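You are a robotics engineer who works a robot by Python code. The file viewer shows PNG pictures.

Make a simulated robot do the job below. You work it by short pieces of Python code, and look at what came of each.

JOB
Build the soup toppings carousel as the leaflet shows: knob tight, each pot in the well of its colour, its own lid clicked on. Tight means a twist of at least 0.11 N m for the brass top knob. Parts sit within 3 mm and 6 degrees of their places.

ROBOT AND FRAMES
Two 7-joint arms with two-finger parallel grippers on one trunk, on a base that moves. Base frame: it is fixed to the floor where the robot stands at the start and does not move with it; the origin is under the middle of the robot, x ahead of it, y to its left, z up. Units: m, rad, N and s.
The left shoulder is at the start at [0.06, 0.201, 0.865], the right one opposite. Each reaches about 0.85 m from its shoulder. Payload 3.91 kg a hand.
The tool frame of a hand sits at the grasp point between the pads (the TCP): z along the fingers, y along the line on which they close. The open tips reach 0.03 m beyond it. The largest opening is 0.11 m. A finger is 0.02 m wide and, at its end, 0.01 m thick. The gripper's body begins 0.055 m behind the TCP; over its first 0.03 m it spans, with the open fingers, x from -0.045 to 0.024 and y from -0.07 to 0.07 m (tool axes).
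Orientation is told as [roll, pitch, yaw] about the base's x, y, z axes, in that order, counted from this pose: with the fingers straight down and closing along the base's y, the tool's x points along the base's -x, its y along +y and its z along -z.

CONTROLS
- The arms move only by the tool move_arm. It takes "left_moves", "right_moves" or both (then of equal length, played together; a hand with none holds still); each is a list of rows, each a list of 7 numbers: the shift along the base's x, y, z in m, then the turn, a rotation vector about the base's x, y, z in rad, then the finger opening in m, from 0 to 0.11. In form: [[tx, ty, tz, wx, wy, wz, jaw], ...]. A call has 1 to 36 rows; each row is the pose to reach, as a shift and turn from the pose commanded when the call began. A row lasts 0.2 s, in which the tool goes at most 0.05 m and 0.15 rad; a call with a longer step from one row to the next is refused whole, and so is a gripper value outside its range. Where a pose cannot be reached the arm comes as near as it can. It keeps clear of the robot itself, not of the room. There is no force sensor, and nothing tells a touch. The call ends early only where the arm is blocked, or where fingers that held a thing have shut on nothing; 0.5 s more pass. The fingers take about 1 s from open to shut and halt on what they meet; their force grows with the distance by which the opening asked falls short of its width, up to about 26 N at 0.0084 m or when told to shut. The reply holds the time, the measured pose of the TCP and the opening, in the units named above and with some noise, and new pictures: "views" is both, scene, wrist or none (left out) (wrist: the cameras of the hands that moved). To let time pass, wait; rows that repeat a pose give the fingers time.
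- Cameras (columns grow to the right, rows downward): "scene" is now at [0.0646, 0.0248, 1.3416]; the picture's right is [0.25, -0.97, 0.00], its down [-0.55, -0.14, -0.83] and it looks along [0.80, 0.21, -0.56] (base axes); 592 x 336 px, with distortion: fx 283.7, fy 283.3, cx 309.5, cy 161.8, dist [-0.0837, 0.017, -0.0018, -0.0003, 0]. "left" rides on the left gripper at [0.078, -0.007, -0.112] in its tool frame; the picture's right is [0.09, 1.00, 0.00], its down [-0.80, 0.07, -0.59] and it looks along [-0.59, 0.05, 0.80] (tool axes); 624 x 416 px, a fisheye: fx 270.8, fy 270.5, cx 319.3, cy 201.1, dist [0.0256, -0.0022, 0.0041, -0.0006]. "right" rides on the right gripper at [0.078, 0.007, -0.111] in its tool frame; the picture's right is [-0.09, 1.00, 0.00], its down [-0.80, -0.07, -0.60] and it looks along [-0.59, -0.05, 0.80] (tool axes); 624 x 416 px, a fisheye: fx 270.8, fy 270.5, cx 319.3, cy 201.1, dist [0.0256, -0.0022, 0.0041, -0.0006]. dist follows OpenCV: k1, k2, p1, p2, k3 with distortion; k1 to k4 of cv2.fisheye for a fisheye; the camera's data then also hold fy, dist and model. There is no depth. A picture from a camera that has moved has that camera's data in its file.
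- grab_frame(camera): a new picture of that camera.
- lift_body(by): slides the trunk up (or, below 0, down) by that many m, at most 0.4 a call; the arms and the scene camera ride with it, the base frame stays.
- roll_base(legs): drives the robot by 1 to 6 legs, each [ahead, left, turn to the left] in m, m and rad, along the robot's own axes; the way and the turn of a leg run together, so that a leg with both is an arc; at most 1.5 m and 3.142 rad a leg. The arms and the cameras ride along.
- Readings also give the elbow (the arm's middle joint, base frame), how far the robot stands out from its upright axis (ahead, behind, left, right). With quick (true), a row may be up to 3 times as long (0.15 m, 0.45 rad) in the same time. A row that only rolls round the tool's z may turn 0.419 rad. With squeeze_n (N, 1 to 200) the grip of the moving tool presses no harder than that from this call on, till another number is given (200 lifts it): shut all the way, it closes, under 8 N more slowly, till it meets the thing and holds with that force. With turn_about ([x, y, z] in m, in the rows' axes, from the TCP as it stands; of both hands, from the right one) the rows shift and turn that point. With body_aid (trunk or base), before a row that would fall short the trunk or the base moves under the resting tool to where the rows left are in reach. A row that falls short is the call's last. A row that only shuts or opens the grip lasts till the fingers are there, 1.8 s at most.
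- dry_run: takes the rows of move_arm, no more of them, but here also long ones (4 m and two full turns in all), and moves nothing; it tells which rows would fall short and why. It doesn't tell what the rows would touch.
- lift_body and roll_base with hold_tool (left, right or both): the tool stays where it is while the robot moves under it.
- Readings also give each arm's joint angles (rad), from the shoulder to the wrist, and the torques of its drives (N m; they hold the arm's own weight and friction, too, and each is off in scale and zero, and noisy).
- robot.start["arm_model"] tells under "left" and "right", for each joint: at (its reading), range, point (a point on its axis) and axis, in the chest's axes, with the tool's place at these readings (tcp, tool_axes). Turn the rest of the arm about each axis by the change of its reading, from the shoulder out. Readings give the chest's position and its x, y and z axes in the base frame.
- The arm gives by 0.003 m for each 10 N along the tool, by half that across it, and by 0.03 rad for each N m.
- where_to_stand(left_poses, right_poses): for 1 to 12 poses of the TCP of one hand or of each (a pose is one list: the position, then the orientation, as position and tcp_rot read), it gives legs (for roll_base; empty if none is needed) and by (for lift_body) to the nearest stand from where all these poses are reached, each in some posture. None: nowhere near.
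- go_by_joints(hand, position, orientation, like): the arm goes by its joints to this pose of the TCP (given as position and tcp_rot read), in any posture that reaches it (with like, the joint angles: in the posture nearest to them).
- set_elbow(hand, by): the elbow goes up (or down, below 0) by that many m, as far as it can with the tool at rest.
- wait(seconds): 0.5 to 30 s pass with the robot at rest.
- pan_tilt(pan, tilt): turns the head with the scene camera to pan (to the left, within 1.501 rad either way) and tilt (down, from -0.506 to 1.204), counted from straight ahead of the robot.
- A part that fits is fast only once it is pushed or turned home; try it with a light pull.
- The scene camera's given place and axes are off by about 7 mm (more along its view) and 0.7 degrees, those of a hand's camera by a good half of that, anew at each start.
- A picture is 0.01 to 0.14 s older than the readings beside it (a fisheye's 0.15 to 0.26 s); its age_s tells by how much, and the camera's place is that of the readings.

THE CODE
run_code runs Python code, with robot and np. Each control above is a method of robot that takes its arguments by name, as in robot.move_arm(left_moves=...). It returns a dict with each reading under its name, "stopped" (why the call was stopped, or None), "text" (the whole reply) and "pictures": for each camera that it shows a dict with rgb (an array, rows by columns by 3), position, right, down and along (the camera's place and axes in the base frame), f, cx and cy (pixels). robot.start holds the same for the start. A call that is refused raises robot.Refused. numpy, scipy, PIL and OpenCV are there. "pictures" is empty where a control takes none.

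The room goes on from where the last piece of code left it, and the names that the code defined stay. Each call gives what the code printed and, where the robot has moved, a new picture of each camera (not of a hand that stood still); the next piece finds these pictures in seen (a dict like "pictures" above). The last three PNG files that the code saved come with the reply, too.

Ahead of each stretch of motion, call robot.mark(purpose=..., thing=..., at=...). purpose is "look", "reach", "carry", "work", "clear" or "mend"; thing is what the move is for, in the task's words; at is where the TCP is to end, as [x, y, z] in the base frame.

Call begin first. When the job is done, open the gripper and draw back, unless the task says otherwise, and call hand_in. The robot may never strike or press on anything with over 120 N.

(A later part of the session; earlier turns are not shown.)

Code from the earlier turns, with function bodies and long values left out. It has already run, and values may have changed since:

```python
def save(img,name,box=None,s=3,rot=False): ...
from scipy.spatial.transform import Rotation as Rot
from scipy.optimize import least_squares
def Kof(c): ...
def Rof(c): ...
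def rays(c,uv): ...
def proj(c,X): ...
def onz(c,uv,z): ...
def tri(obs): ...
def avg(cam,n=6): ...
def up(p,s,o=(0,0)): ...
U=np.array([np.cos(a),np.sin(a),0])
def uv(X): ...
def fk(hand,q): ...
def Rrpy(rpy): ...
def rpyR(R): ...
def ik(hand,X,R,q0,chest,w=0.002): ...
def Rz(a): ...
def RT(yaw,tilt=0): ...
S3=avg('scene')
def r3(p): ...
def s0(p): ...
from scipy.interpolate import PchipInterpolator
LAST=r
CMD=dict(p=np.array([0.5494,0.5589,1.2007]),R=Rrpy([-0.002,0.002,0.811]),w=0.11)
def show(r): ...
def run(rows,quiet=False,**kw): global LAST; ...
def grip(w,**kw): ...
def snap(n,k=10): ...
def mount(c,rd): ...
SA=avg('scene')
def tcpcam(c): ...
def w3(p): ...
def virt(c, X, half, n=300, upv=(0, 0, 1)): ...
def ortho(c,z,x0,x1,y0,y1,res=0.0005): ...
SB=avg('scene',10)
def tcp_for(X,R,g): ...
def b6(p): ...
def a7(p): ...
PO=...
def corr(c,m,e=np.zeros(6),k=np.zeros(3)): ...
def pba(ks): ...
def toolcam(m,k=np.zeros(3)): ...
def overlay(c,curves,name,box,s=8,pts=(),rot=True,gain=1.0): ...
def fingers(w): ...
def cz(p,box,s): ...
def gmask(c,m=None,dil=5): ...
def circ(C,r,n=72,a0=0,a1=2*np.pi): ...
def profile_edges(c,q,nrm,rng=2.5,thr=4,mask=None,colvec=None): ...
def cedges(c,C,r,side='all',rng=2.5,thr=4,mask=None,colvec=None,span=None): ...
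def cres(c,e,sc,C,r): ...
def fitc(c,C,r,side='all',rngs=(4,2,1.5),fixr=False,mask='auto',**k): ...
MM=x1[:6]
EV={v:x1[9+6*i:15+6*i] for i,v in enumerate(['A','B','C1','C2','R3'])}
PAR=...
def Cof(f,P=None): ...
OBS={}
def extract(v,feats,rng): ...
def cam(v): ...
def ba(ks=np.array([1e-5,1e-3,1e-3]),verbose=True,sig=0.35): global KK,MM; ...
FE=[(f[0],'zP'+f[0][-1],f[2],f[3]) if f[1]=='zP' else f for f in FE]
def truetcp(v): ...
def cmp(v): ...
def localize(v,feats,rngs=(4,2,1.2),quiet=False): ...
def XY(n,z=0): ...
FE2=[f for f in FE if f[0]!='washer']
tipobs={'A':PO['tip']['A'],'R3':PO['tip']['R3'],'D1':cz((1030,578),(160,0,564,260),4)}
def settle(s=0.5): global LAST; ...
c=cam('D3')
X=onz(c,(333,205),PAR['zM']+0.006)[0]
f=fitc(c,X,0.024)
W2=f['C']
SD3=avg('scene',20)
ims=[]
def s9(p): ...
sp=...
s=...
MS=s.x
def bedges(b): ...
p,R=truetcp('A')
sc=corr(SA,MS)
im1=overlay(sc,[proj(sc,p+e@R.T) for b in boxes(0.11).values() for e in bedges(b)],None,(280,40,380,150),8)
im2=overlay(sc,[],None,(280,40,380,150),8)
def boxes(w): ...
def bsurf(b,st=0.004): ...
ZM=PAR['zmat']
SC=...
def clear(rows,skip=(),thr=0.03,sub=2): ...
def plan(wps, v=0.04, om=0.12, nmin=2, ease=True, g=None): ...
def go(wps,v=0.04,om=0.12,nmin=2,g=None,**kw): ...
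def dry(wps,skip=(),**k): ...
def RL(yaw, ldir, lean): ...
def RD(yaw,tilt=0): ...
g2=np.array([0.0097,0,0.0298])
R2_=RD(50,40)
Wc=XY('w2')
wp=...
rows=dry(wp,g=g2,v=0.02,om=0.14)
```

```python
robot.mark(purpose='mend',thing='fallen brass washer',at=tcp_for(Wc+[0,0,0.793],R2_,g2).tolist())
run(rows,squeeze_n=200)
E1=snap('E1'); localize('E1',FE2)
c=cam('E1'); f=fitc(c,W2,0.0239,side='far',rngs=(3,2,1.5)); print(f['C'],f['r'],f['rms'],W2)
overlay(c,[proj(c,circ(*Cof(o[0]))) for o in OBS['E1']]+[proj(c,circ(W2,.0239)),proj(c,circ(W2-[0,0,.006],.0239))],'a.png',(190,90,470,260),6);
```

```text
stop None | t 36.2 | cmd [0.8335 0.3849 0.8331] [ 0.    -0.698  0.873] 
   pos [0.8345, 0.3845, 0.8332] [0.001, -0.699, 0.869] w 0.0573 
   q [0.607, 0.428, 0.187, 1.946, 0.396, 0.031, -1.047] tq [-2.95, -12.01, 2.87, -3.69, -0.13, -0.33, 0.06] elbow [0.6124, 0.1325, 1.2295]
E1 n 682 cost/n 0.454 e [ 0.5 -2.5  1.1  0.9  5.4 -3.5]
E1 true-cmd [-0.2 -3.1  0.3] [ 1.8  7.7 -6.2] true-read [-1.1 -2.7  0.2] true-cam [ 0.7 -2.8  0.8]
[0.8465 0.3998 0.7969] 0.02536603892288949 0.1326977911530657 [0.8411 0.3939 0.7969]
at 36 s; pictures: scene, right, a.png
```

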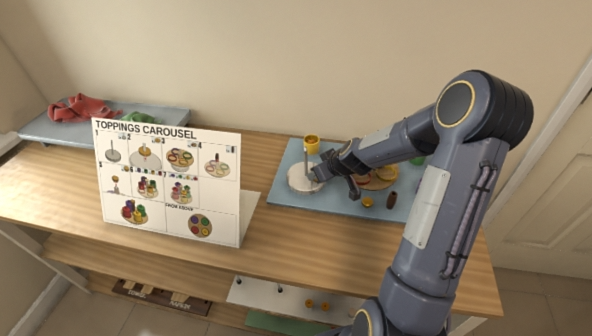

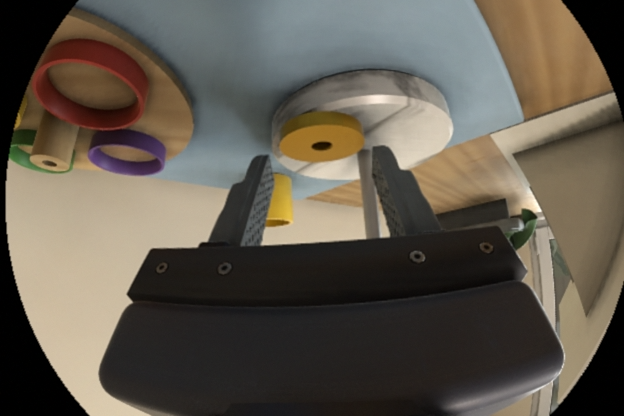

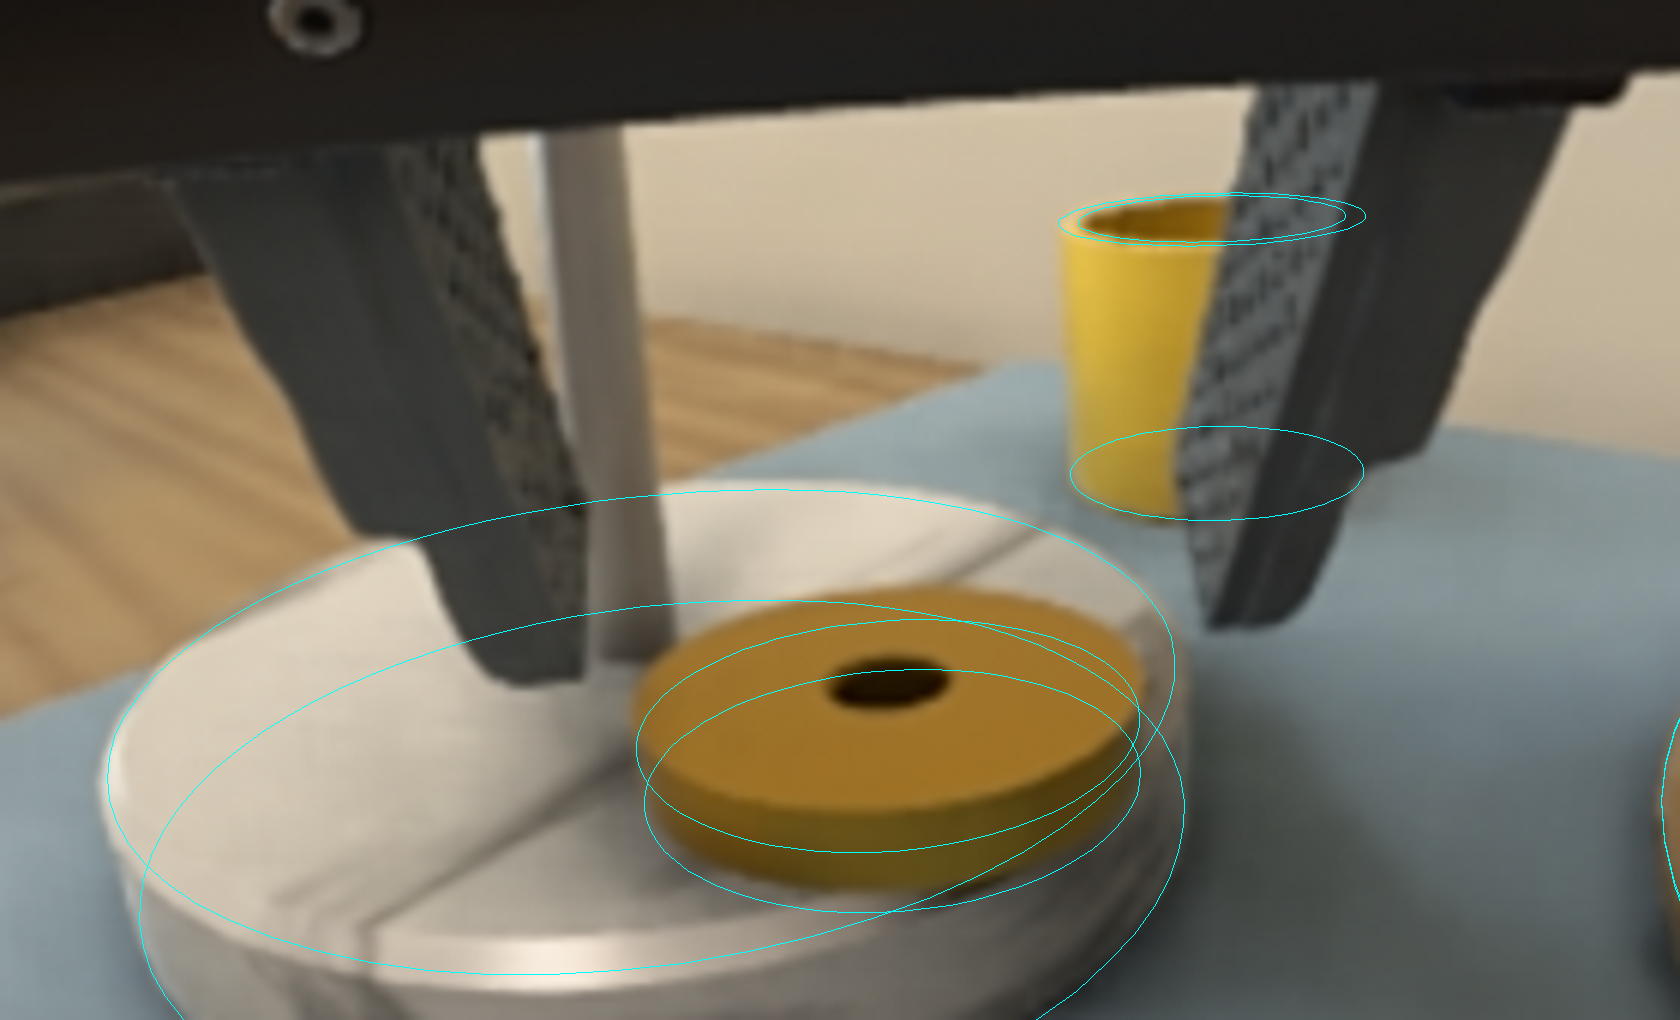

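```python
PAR.update(zM2=0.7930,rM2=0.0592,zM=0.790,rM=0.062,zW2=0.801,rW2h=0.006,zMb=0.772,zWb=0.771,zT2=0.777)
FE=[f for f in FE if f[0]!='marble']+[('marble','zM2','rM2','near'),('marble','zMb','rM','near')]
FM=[('marble','zM','rM','far')]; FMlow=[('marble','zM2','rM2','far')]
FW1=[('washer','zW','rW','all'),('washer','zW','rWh','all')]; FW1b=[('washer','zWb','rW','near')]
FE2=[f for f in FE if f[0]!='washer']
FW2=[('w2','zW2','rW','all'),('w2','zW2','rW2h','all')]; FW2b=[('w2','zM2','rW','near')]
EV['E1']=np.zeros(6)
VF={'R3':FE2+FM+FW1,'A':FE2+FM+FW1+FW1b,'B':FE2+FM+FW1+FW1b,'C1':FE2+FW1+FW1b,'C2':FE2+FW1,'C3':FE2+FW1,'C5':FE2,'D1':FE2+FM,'D3':FE2+FM+FW2,'E1':FE2+FMlow+FW2+FW2b}
for rng in (3,2,1.5,1.2):
    for v in VF: extract(v,VF[v],rng if v in('E1','C5') else min(rng,1.5))
    OBS.pop('C4',None)
    ba(verbose=rng<1.3)
for v in VF:
    if v!='R3': cmp(v)
c=cam('E1'); overlay(c,[proj(c,circ(*Cof(o[0]))) for o in OBS['E1']],'a.png',(20,20,470,250),3.8,pts=[o[1] for o in OBS['E1']]);
```

```text
cost 1628.7976407429055 6990 mount [-0.0014  0.0003  0.0061  0.0025  0.0047  0.0033] +- [0.0001 0.0002 0.0005 0.0006 0.0006 0.0008] k [0. 0. 0.] [0.    0.001 0.001] finger [0.0097 0.0296 0.    ]
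{'R3': [-0.2, 0.5, 1.0, 0.6, -2.4, 0.6], 'A': [0.8, -0.4, 0.1, -1.9, 1.0, 3.4], 'B': [0.6, 0.5, 0.7, -1.4, -1.6, -0.9], 'C1': [-0.2, 1.1, -0.1, 0.5, -0.0, 0.1], 'C2': [-1.1, -0.5, 0.3, -0.4, 1.0, -1.4], 'C3': [-0.0, -0.2, 1.2, -0.0, -0.0, 0.4], 'D1': [-0.5, -0.3, -0.6, -0.9, 0.3, -0.3], 'D3': [0.6, -0.2, -1.4, -1.1, -0.5, 0.5], 'E1': [0.6, -2.3, 0.8, 1.1, 2.9, -1.4], 'C5': [-0.7, 2.0, -1.8, 1.8, -0.9, 0.2]}
{'zmat': 0.773, 'zW': 0.7792, 'rW': 0.024, 'rWh': 0.005, 'zL': 0.7801, 'zL2': 0.7801, 'rL': 0.027, 'rPi': 0.0235, 'rPo': 0.027, 'rPb': 0.0269, 'zT': 0.777, 'zT2': 0.7771, 'rT': 0.0949, 'zE': 0.7879, 'rEo': 0.0307, 'rEi': 0.0277, 'zH': 0.8071, 'rH': 0.0141, 'rHh': 0.005, 'zM': 0.7906, 'rM': 0.0614, 'rMb': 0.0618, 'zK': 0.802, 'rK': 0.008, 'washerx': 0.9438, 'washery': -0.0065, 'lidRx': 0.9486, 'lidRy': 0.0516, 'lidGx': 0.8677, 'lidGy': 0.0067, 'lidYx': 0.8039, 'lidYy': -0.0162, 'lidPx': 0.7959, 'lidPy': 0.0509, 'potPx': 0.8688, 'potPy': 0.079, 'potRx': 1.0173, 'potRy': 0.0161, 'potGx': 1.0119, 'potGy': 0.1008, 'potYx': 0.9785, 'potYy': 0.4538, 'trayx': 0.9374, 'trayy': 0.2515, 'wellRx': 0.8833, 'wellRy': 0.2725, 'wellYx': 0.9164, 'wellYy': 0.1973, 'wellGx': 0.9912, 'wellGy': 0.2301, 'wellPx': 0.9584, 'wellPy': 0.3054, 'marblex': 0.8404, 'marbley': 0.4357, 'zPR': 0.8194, 'zPG': 0.8195, 'zPY': 0.8192, 'zPP': 0.8192, 'w2x': 0.8412, 'w2y': 0.3939, 'zW2': 0.8009, 'zM2': 0.793, 'rM2': 0.0589, 'rW2h': 0.0057, 'zMb': 0.772, 'zWb': 0.7719} sd zW 0.0005875815986020511
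A true-cmd [ 0.4 -1.3 -1.4] [-3.3  1.7  0.3] true-read [1.5 0.9 0.6] true-cam [ 0.6 -0.4 -0. ]
B true-cmd [ 1.7 -0.6 -0.9] [-3.7 -3.5 -0.9] true-read [-0.6 -0.7  1.1] true-cam [0.8 0.2 0.8]
C1 true-cmd [ 1.9 -0.3  0.3] [-0.4  1.1 -3. ] true-read [-0.5  0.6  0.2] true-cam [-0.2  1.1 -0.2]
C2 true-cmd [ 0.2 -0.5 -0.5] [ 0.   3.  -2.6] true-read [ 0.6  0.6 -1.1] true-cam [-1.2 -0.5  0.3]
C3 true-cmd [ 1.6 -1.  -0.4] [-0.   5.3 -1.3] true-read [-0.7  1.5  1.5] true-cam [-0.  -0.2  1.2]
C5 true-cmd [ 1.6  0.4 -1.2] [ 0.8  1.3 -1.2] true-read [ 0.9  1.9 -0.4] true-cam [-0.5  2.2 -1.8]
D1 true-cmd [1.2 0.2 0.4] [-3.4  2.1 -4.1] true-read [ 0.8  1.  -0.3] true-cam [-0.5 -0.4 -0.6]
D3 true-cmd [ 0.9 -0.5 -1.2] [-1.3 -1.8 -2.6] true-read [ 0.9 -0.4 -1.1] true-cam [ 0.7 -0.3 -1.4]
E1 true-cmd [-0.1 -2.8  0.2] [ 2.   5.2 -4.1] true-read [-1.1 -2.4  0.1] true-cam [ 0.7 -2.4  0.6]
at 36 s; pictures: a.png
```

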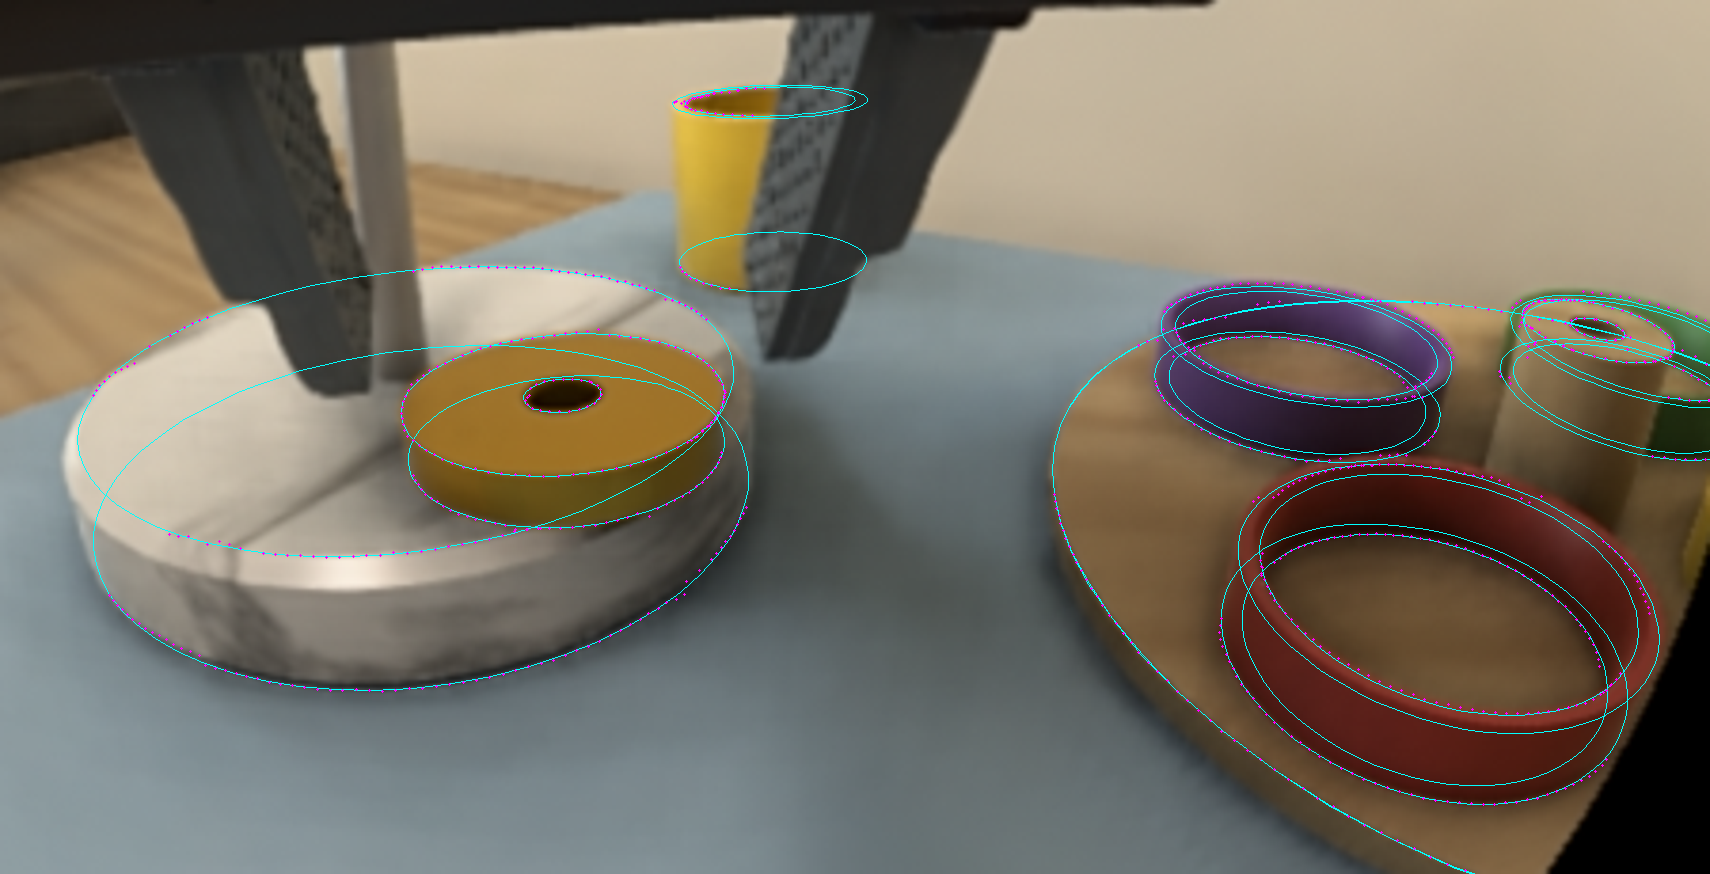

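```python
ZM=0.7712
p,R=truetcp('E1'); fw=np.array([np.cos(np.radians(50)),np.sin(np.radians(50)),0])
tg=XY('w2',0.7936)-0.0005*fw; d=tg-(p+R@g2); print(d*1000)
go([(CMD['p']+d,None,0.055)],nmin=3)
E2=snap('E2'); localize('E2',VF['E1']); p,R=truetcp('E2'); print('to go',(tg-(p+R@g2))*1000)
save(E2,'a.png',(220,90,440,250),6,True)
```

```text
[  0.0891   2.3631 -10.6033]
stop None | t 37.4 | cmd [0.8336 0.3872 0.8225] [ 0.    -0.698  0.873] 
   pos [0.8324, 0.3859, 0.8255] [0.01, -0.698, 0.875] w 0.0547 
   q [0.651, 0.454, 0.23, 1.944, 0.384, 0.021, -1.059] tq [-1.01, -9.86, 1.76, -4.08, -0.24, -0.47, -0.11] elbow [0.6166, 0.1278, 1.221]
E2 n 873 cost/n 0.301 e [ 0.3 -1.3 -1.4  0.3 -1.8 -0.9]
E2 true-cmd [-1.6 -2.8  1.1] [4.9 4.8 8. ] true-read [-0.4 -1.5 -2. ] true-cam [ 0.5 -1.4 -1.2]
to go [ 1.5436 -0.1301 -0.878 ]
at 37 s; pictures: scene, right, a.png
```

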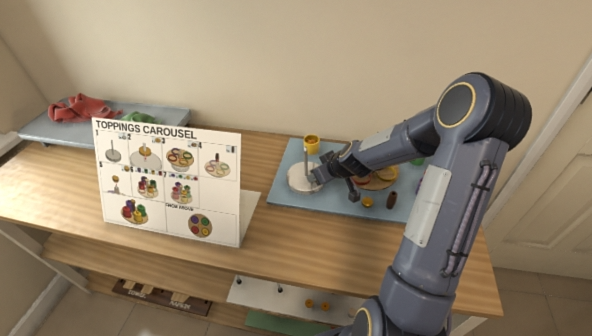

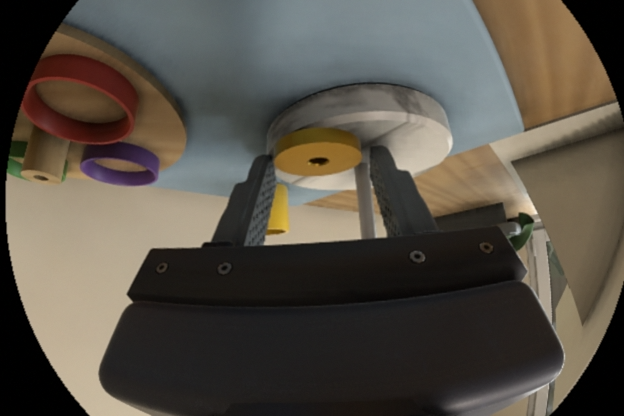

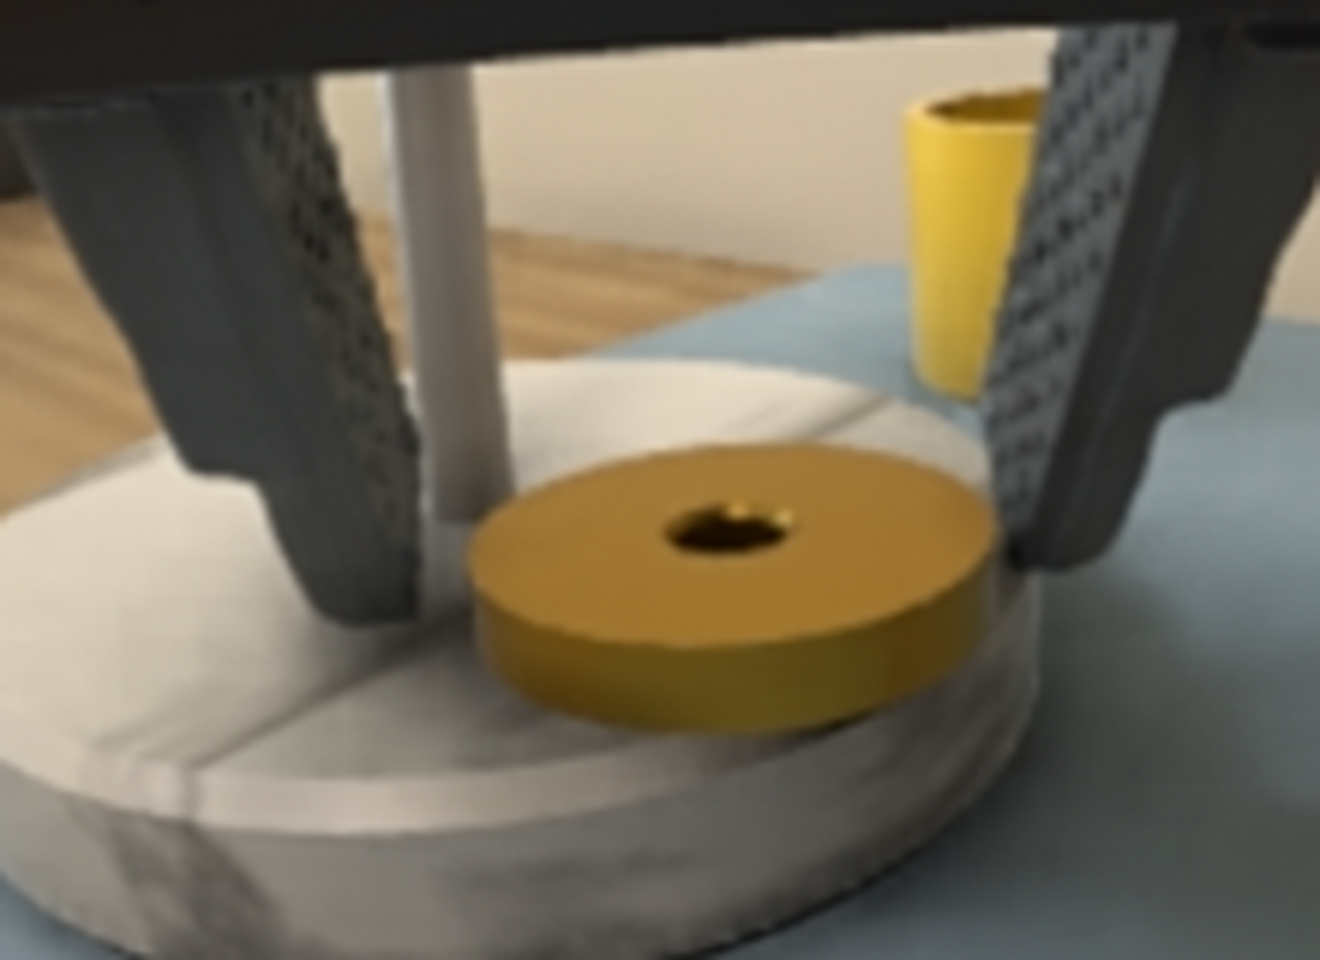

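```python
run([[0.001,0,0,0,0,0,0.03],[0.001,0,0,0,0,0,0.0]])
E3=snap('E3'); localize('E3',FE2+FMlow); p,R=truetcp('E3')
f=fitc(cam('E3'),XY('w2',PAR['zW2']),0.024,rngs=(3,2,1.5)); print(f['C'],f['r'],f['rms'])
hC=R.T@(f['C']-[0,0,.004]-p); hN=R.T@np.array([0,0,1.]); print('centre in tool',hC,'normal',hN)
save(E3,'a.png',(220,90,440,250),5,True)
```

```text
stop None | t 38.9 | cmd [0.8346 0.3872 0.8225] [ 0.    -0.698  0.873] 
   pos [0.8347, 0.3866, 0.825] [-0.002, -0.703, 0.877] w 0.0442 
   q [0.644, 0.456, 0.227, 1.943, 0.384, 0.007, -1.058] tq [-1.66, -7.85, 1.72, -1.66, -0.25, 0.16, -0.08] elbow [0.6201, 0.1301, 1.2211]
E3 n 725 cost/n 0.342 e [ 0.7 -2.  -1.9 -0.9  1.2 -0.3]
E3 true-cmd [-0.4 -2.4  1.2] [ 3.1 -2.3  2.6] true-read [-0.5 -1.7 -1.3] true-cam [ 0.7 -2.  -2.1]
[0.8401 0.3926 0.8009] 0.024065836283621755 0.0856779121048496
centre in tool [0.0099 0.0005 0.0267] normal [-0.6457  0.0002 -0.7636]
at 39 s; pictures: scene, right, a.png
```

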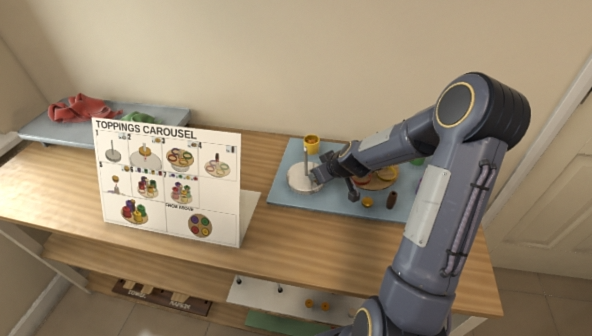

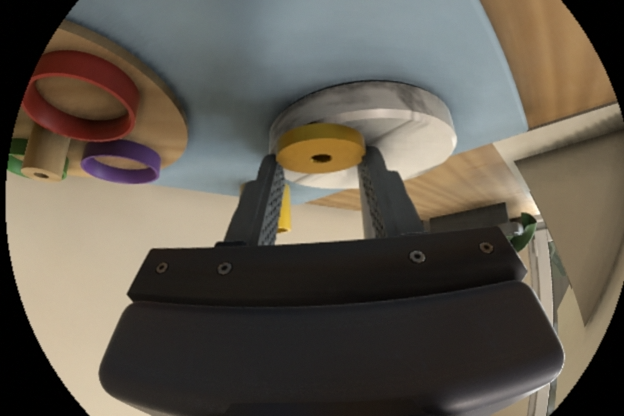

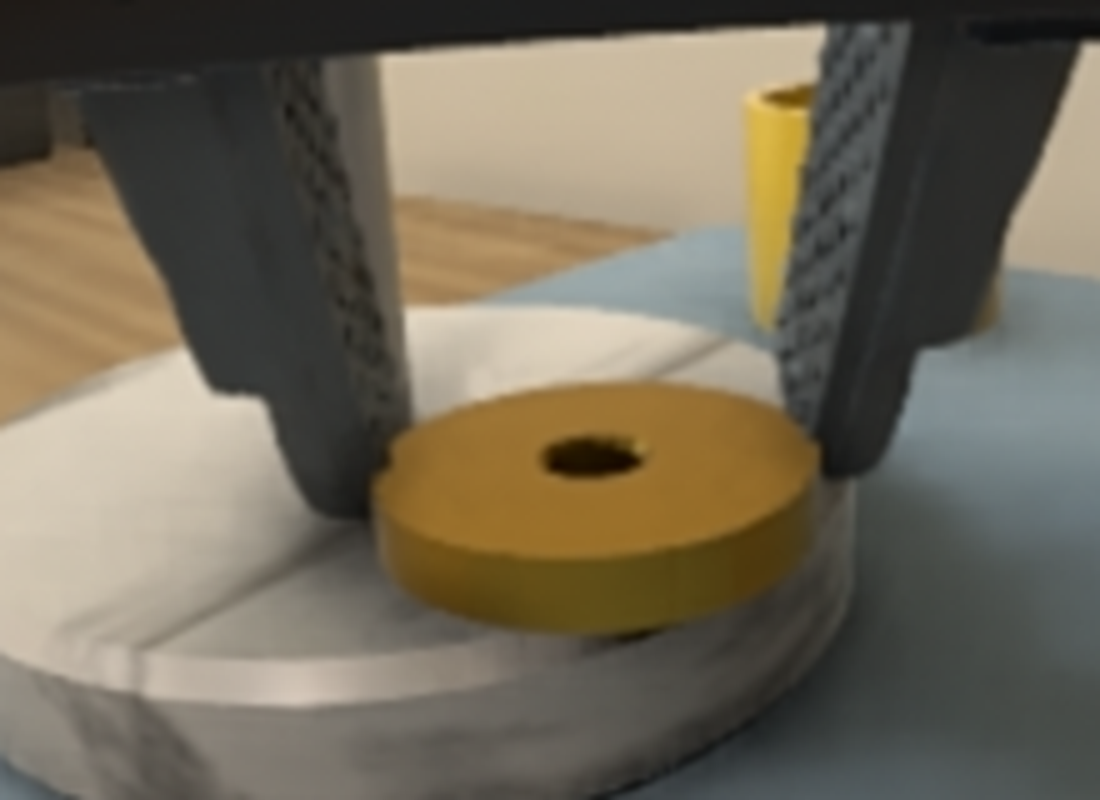

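```python
Sx=np.array([0.785,0.322,0])
robot.mark(purpose='mend',thing='turn the brass washer back over',at=tcp_for(Sx+[0,0,ZM+0.024],RD(-5,-50),hC).tolist())
c0=CMD['p']+CMD['R']@hC
wp=[(c0+[-0.002,-0.003,0.012],RD(50,40),None),(c0*[.4,.4,0]+Sx*.6+[0,0,0.813],RD(28,30),None),(Sx+[0,0,0.812],RD(0,0),None),(Sx+[0,0,0.803],RD(-5,-45),None)]
rows=dry(wp,g=hC,v=0.02,om=0.11)
```

```text
21 rows: every row is in reach
clearance mm: {'mat': (15.7, 'f+', 21.0), 'post': (18.0, 'f+', 0.5), 'marble': (4.7, 'f+', 0.5)}
at 39 s; pictures: scene
```

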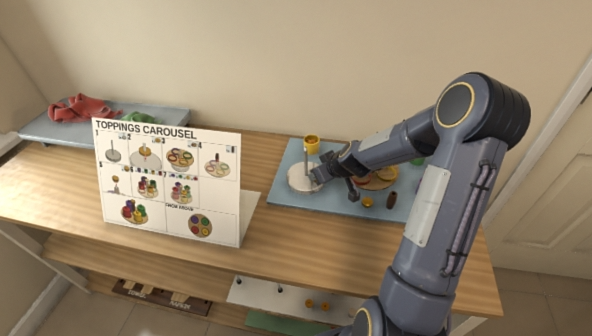

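```python
run(rows)
F1=snap('F1'); localize('F1',FE2+FM); p,R=truetcp('F1')
def circ3(C,N,r,n=60):
    N=np.asarray(N,float)/np.linalg.norm(N); a_=np.cross(N,[0.3,0.5,0.81]); a_/=np.linalg.norm(a_); b_=np.cross(N,a_); t=np.linspace(0,2*np.pi,n)
    return C+r*(np.outer(np.cos(t),a_)+np.outer(np.sin(t),b_))
t=toolcam(MM)
overlay(F1,[proj(t,circ3(hC+s_*.004*hN,hN,.024)) for s_ in (1,-1)],'a.png',(240,90,420,220),8,gain=1.2)
SF1=avg('scene'); save(SF1,'b.png',(280,130,400,230),9)
```

```text
stop None | t 43.5 | cmd [0.8107 0.3193 0.8149] [ 0.     0.785 -0.087] 
   pos [0.8101, 0.3162, 0.8133] [0.007, 0.785, -0.082] w 0.0442 
   q [0.171, 1.065, -0.913, 1.011, 0.592, 1.883, 0.045] tq [-5.08, -16.32, -1.95, -4.47, 0.01, 1.17, 0.03] elbow [0.6748, 0.3129, 1.0998]
F1 n 307 cost/n 0.485 e [  2.3  -1.2   0.6   0.7 -12.7  -2.2]
F1 true-cmd [ 3.5 -1.9  0.6] [  2.3 -13.2  -2.5] true-read [4.1 1.2 2.2] true-cam [ 3.9 -1.   0.3]
at 43 s; pictures: scene, right, a.png, b.png
```

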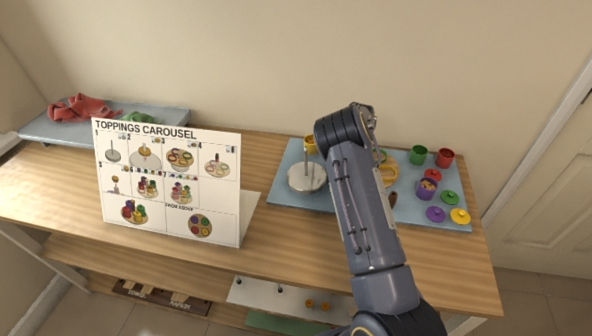

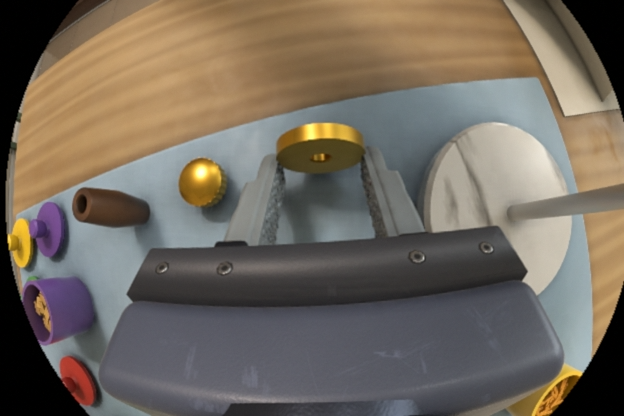

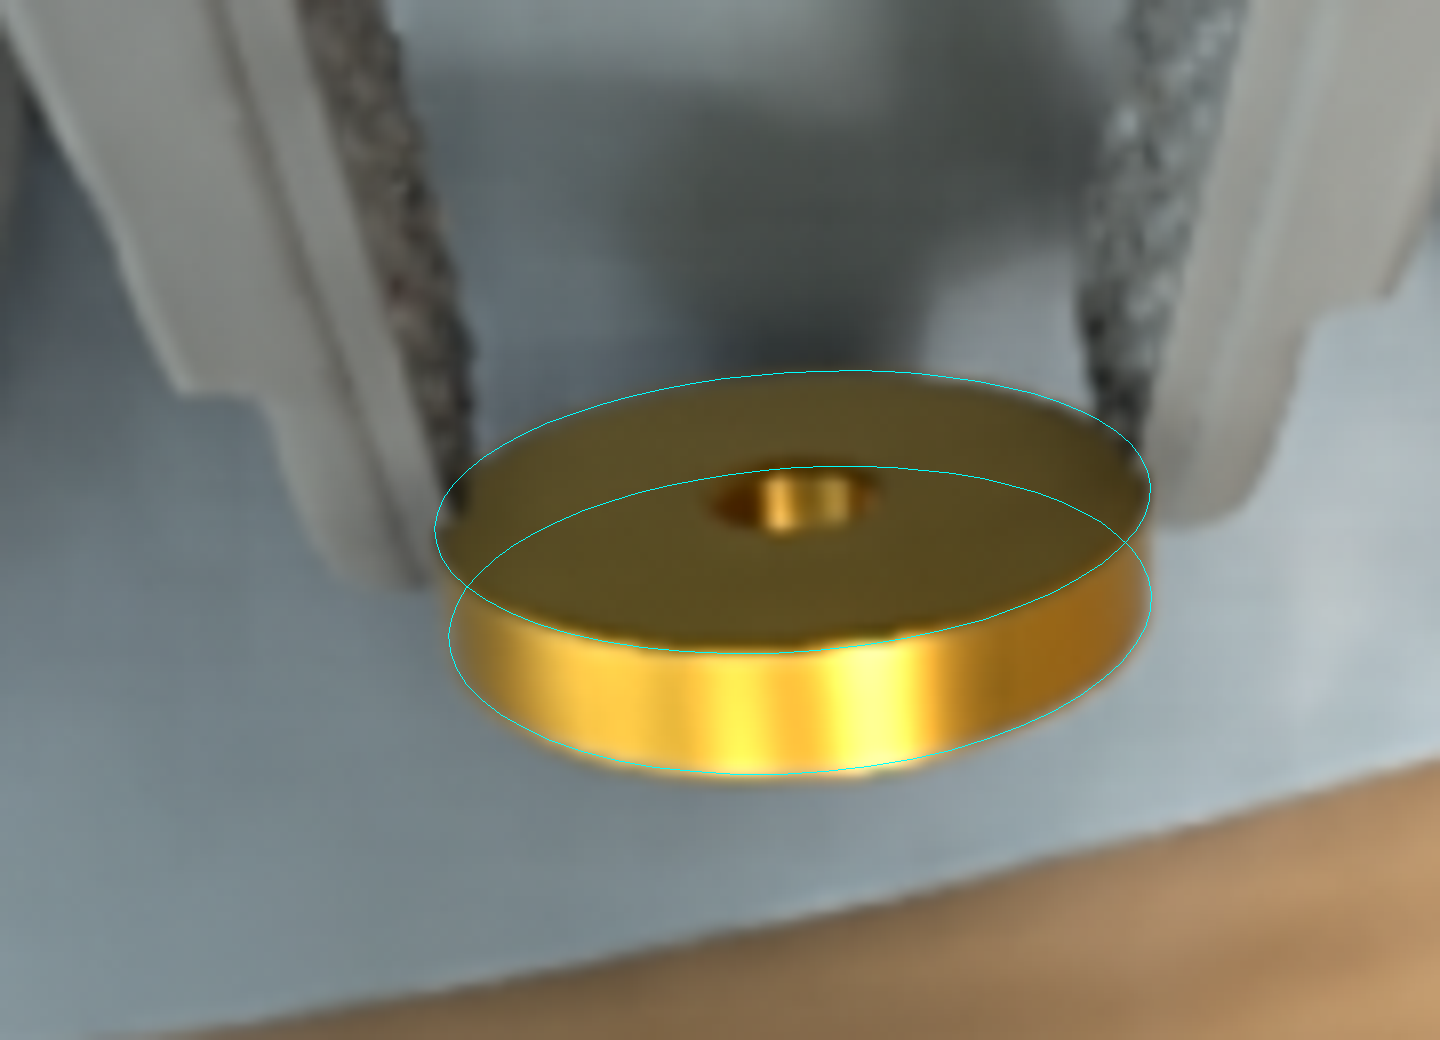

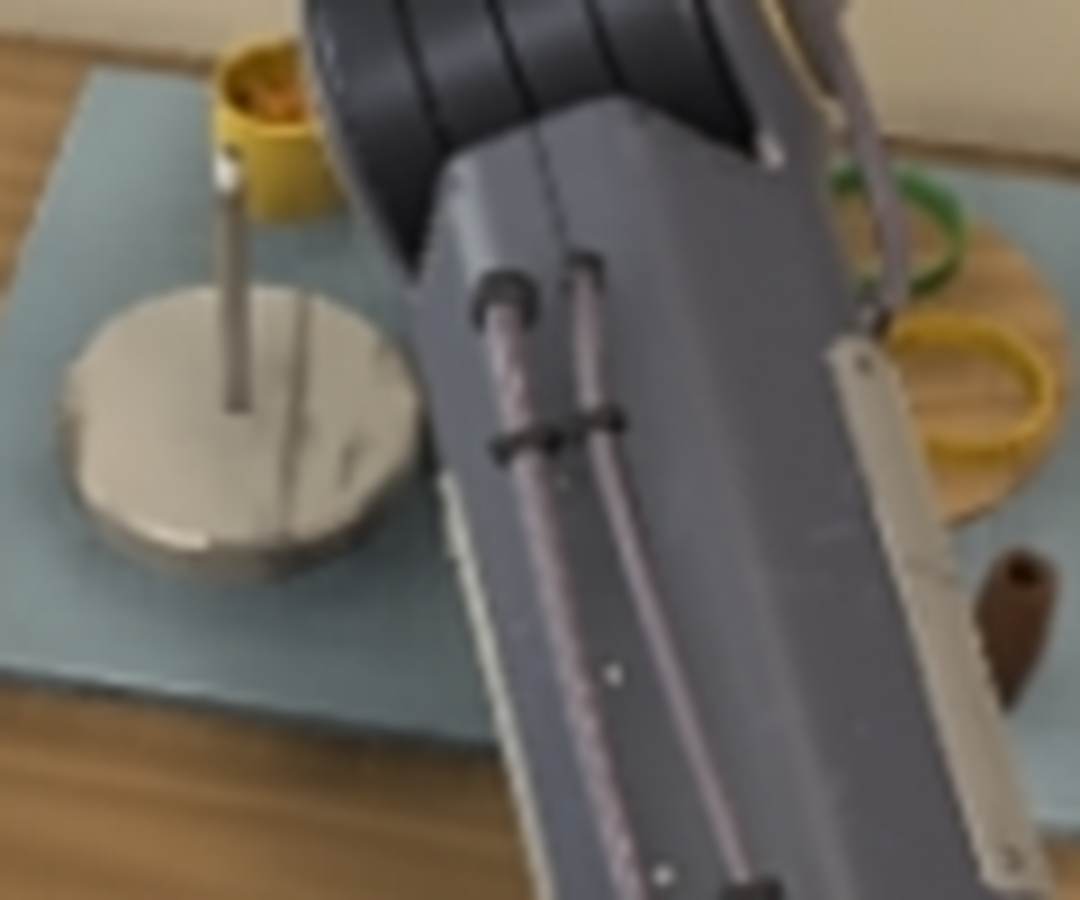

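```python
OBS.pop('F1'); 
def go(wps,v=0.04,om=0.12,nmin=2,g=None,dwell=0,**kw):
    rows=plan(wps,v,om,nmin,g=g)
    return run(np.vstack([rows]+[rows[-1:]]*dwell),**kw)
Rs=RD(-5,-49.8); print(Rs@hN)
wp=[(Sx+[0,0,0.7965],Rs,None)]; dry(wp,g=hC,nmin=4)
go(wp,g=hC,nmin=4,dwell=1)
F2=snap('F2'); localize('F2',FE2+FM); p,R=truetcp('F2'); print(p+R@hC,R@hN)
c=cam('F2'); overlay(c,[proj(c,circ(*Cof(o[0]))) for o in OBS['F2']]+[proj(t,circ3(hC+s_*.004*hN,hN,.024)) for s_ in (1,-1)],'a.png',(0,80,624,416),2.7,pts=[o[1] for o in OBS['F2']]);
```

```text
[ 0.9962 -0.087  -0.0004]
4 rows: every row is in reach
clearance mm: {'mat': (8.3, 'f+', 4.0), 'wall': (19.8, 'wrist', 4.0), 'tray': (27.9, 'back', 4.0), 'hub': (28.8, 'back', 4.0)}
stop None | t 44.5 | cmd [0.8116 0.3192 0.8062] [ 0.     0.869 -0.087] 
   pos [0.8111, 0.3177, 0.8058] [0.002, 0.866, -0.087] w 0.0442 
   q [0.227, 1.119, -0.883, 0.929, 0.606, 1.969, 0.063] tq [-5.28, -17.27, -2.03, -4.27, 0.02, 1.21, -0.07] elbow [0.6883, 0.3057, 1.0792]
F2 n 238 cost/n 0.258 e [ 0.9  0.2  0.4 -4.3 -4.6  1.2]
F2 true-cmd [ 2.2 -0.5  1.1] [-3.9 -8.3  0.6] true-read [2.7 0.9 1.5] true-cam [ 1.4 -0.4  0.3]
[0.7873 0.3214 0.7974] [ 0.9962 -0.0864  0.0082]
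at 45 s; pictures: scene, right, a.png
```

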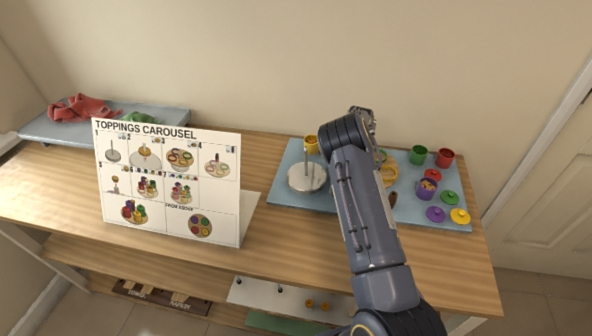

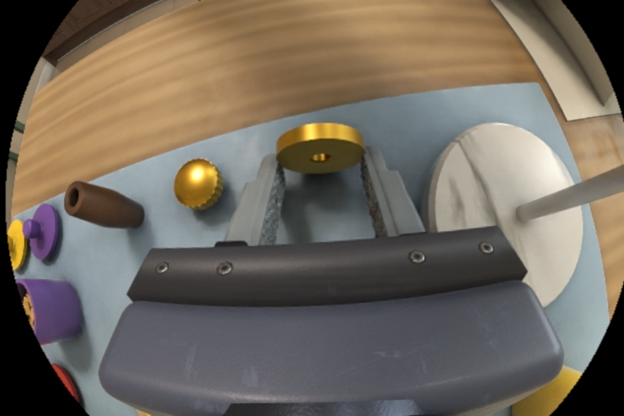

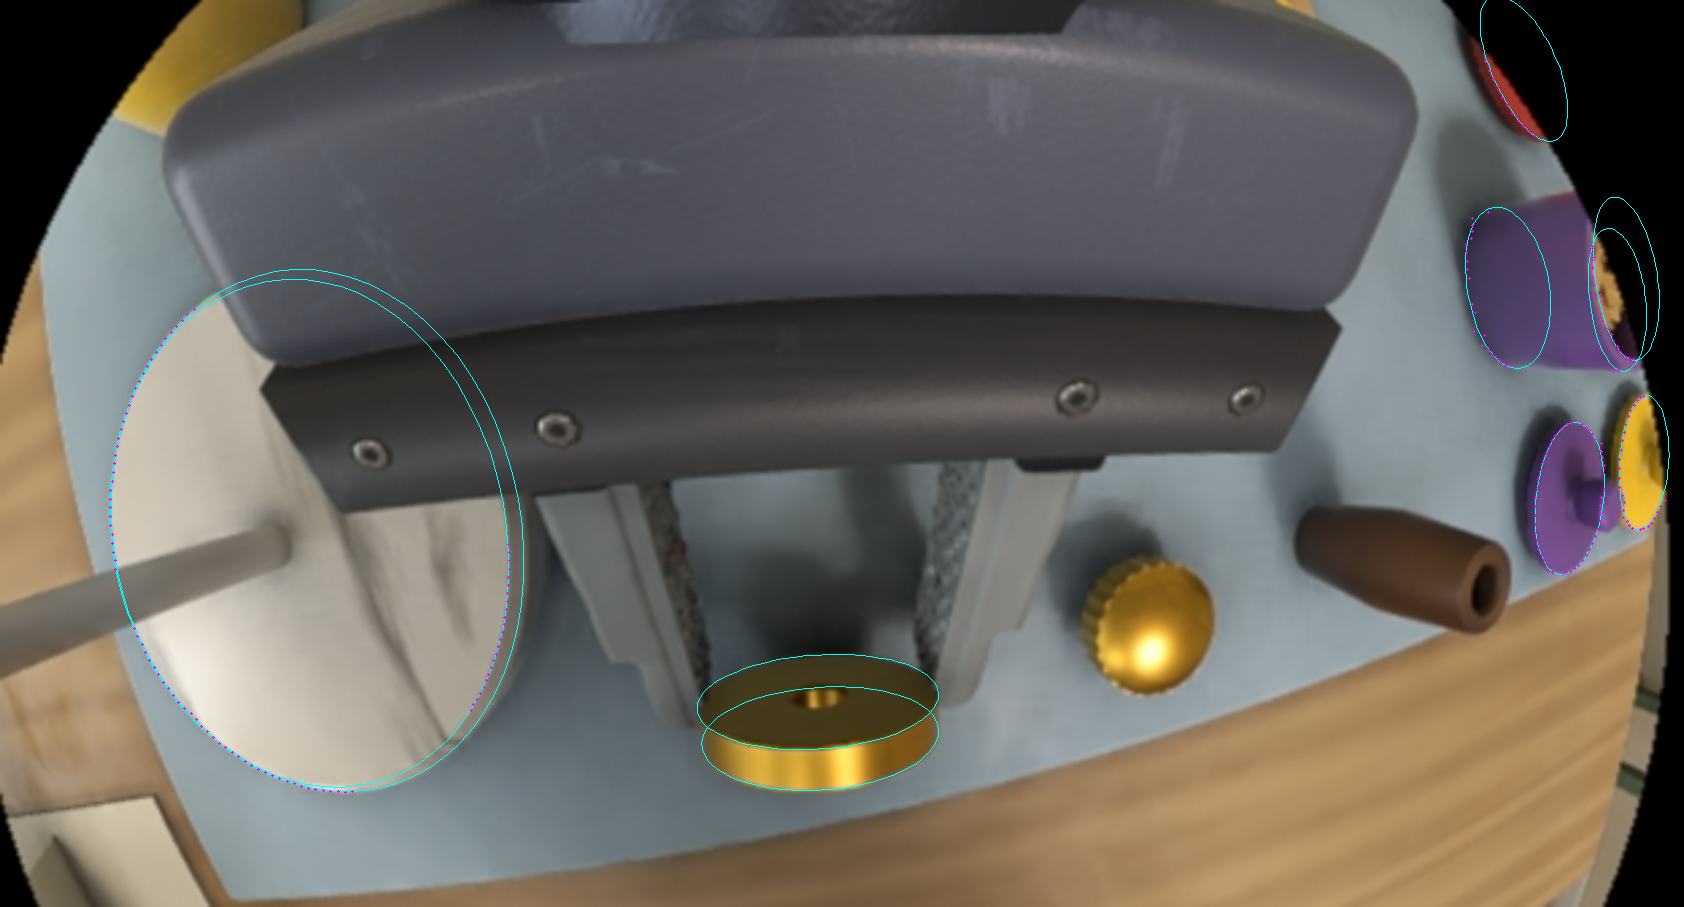

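```python
OBS.pop('F2')
go([(CMD['p']+[0,0,-0.0022],None,None)],nmin=2)
```

```text
stop None | t 45.4 | cmd [0.8116 0.3192 0.804 ] [ 0.     0.869 -0.087] 
   pos [0.8105, 0.3183, 0.8045] [0.002, 0.866, -0.087] w 0.0442 
   q [0.227, 1.122, -0.881, 0.93, 0.606, 1.963, 0.063] tq [-5.38, -16.98, -2.03, -4.02, -0.01, 1.1, 0.03] elbow [0.6869, 0.308, 1.0786]
at 45 s; pictures: scene
```

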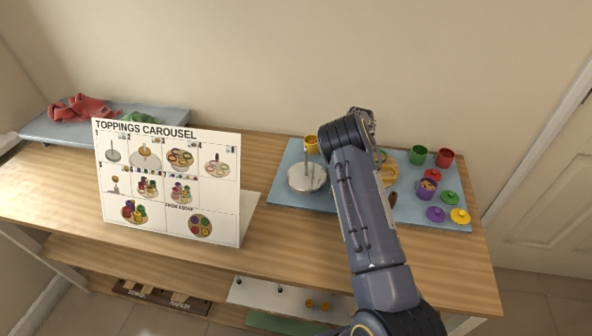

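```python
run([[0,0,-0.0005,0,0,0,0.0],[0,0,-0.0005,0,0,0,0.042],[0,0,-0.0005,0,0,0,0.046],[0,0,-0.0005,0,0,0,0.05],[0,0,-0.0005,0,0,0,0.056],[0,0,-0.0005,0,0,0,0.064]])
F3=snap('F3')
overlay(F3,[proj(t,circ3(hC+s_*.004*hN,hN,.024)) for s_ in (1,-1)],'a.png',(240,90,420,220),7,gain=1.2);
```

```text
stop None | t 47.7 | cmd [0.8116 0.3192 0.8035] [ 0.     0.869 -0.087] 
   pos [0.8105, 0.318, 0.8047] [-0.004, 0.869, -0.089] w 0.0638 
   q [0.229, 1.124, -0.88, 0.927, 0.604, 1.967, 0.065] tq [-5.08, -16.72, -2.1, -4.29, -0.08, 1.04, 0.0] elbow [0.6882, 0.3067, 1.0788]
at 48 s; pictures: scene, right, a.png
```

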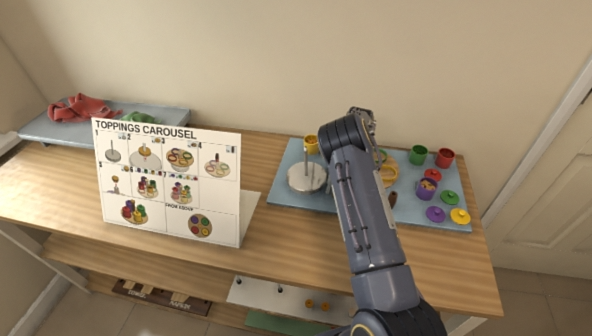

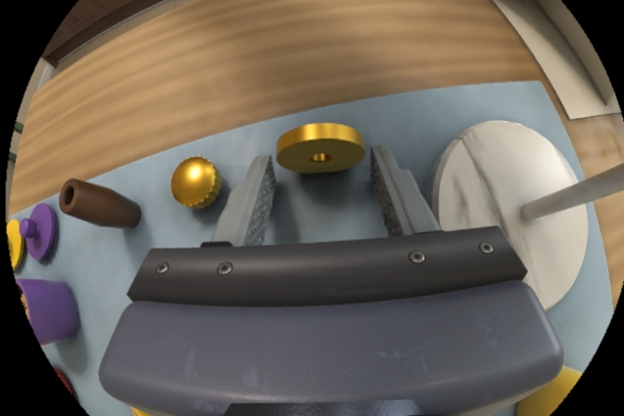

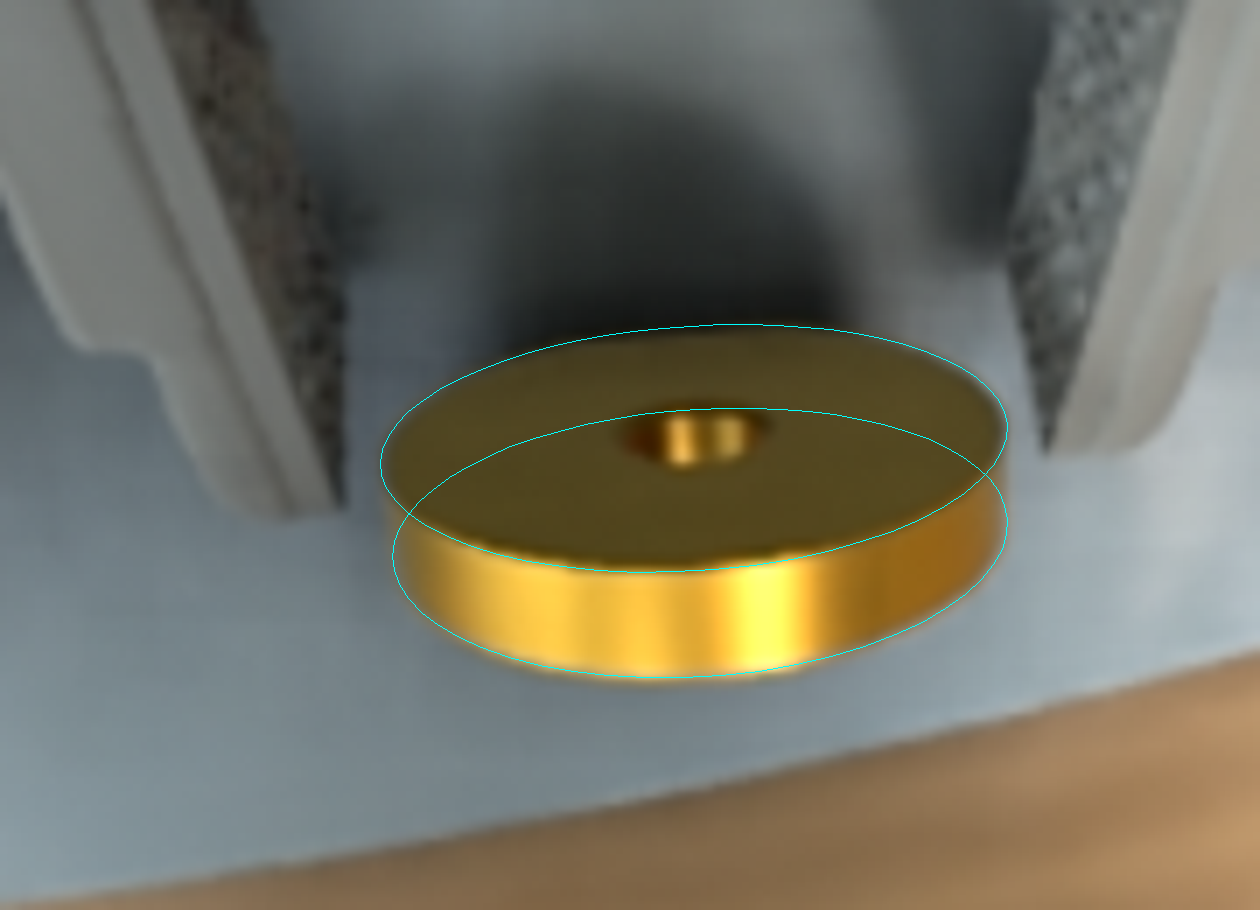

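```python
CH=(np.array([0.2128,0.2699,0.9647]),np.array([[0.6896,0.7242,-0.0019],[-0.7242,0.6896,-0.0004],[0.001,0.0017,1.0]]).T)
def simq(rows,every=2):
    q=np.array(LAST['right_joint angles'])
    for i,e in enumerate(rows):
        q,e1,e2=ik('right',CMD['p']+e[:3],Rot.from_rotvec(e[3:6]).as_matrix()@CMD['R'],q,CH)
        if i%every==0 or i==len(rows)-1: print(i,q.round(2),round(e1,4))
g3=np.array([-0.005,0,0.025]); c0=CMD['p']+CMD['R']@hC; print(c0)
Wst=np.array([0.7862,0.3215,0.7952])
wp=[(Wst+[0.005,0,0.002],RD(-5,-25),0.072),(Wst+[0,0,0.006],RD(-5,15),0.072),(Wst+[0,0,0.001],RD(-5,50),0.072)]
rows=dry(wp,g=g3,om=0.11); simq(rows)
```

```text
[0.785  0.322  0.7938]
18 rows: every row is in reach
clearance mm: {'tray': (27.7, 'back', 0.5), 'hub': (29.5, 'back', 0.5), 'wall': (22.7, 'wrist', 0.5), 'mat': (6.3, 'f+', 0.5), 'marble': (9.9, 'f+u', 0.5), 'knob': (16.7, 'f-u', 2.5)}
0 [ 0.21  1.11 -0.89  0.95  0.6   1.93  0.07] 0.0
2 [ 0.07  1.   -0.95  1.15  0.57  1.72  0.04] 0.0
4 [-0.09  0.9  -1.03  1.36  0.55  1.46  0.02] 0.0
6 [-0.27  0.83 -1.12  1.56  0.54  1.18  0.02] 0.0
8 [-0.44  0.78 -1.2   1.76  0.55  0.89  0.03] 0.0
10 [-0.59  0.77 -1.26  1.93  0.57  0.6   0.03] 0.0
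12 [-0.69  0.77 -1.26  2.08  0.63  0.28  0.03] 0.0
14 [-0.72  0.79 -1.16  2.21  0.66 -0.09  0.08] 0.0
16 [-0.69  0.86 -1.05  2.29  0.67 -0.39  0.18] 0.0
17 [-0.68  0.88 -1.03  2.3   0.67 -0.45  0.2 ] 0.0
at 48 s; pictures: scene
```

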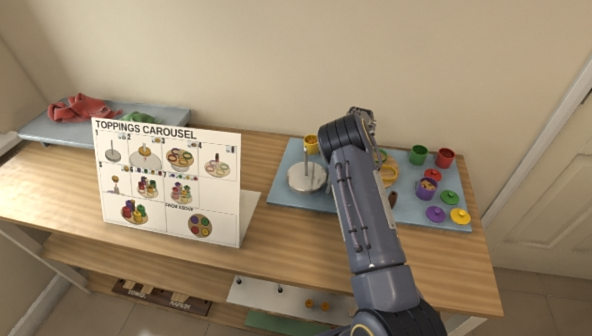

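```python
robot.mark(purpose='mend',thing='regrip the upright brass washer',at=tcp_for(Wst,RD(-5,50),g3).tolist())
go(wp,g=g3,om=0.10,dwell=1)
G1=snap('G1'); localize('G1',FE2+FMlow); p,R=truetcp('G1'); print(p+R@g3)
Nw=np.array([0.9962,-0.087,0]); c=cam('G1')
overlay(c,[proj(c,circ(*Cof(o[0]))) for o in OBS['G1']]+[proj(c,circ3(Wst+s_*.004*Nw,Nw,r_)) for s_,r_ in ((-1,.024),(-1,.005))],'a.png',(140,80,540,260),4);
```

```text
stop None | t 52.0 | cmd [0.7639 0.3234 0.8084] [-0.    -0.873 -0.087] 
   pos [0.763, 0.3232, 0.8091] [0.01, -0.871, -0.097] w 0.0704 
   q [-0.648, 0.833, -0.983, 2.309, 0.719, -0.487, 0.127] tq [-2.69, -7.46, -2.14, -1.96, -0.15, -0.8, 0.03] elbow [0.4924, 0.3633, 1.2298]
G1 n 375 cost/n 0.484 e [ 0.9  0.1 -1.4 -5.3  4.9 -3.6]
G1 true-cmd [-0.5 -0.5 -1.3] [ 1.4  5.6 -5.5] true-read [ 0.4 -0.3 -2. ] true-cam [ 0.8 -0.5 -1.9]
[0.7856 0.3209 0.7948]
at 52 s; pictures: scene, right, a.png
```

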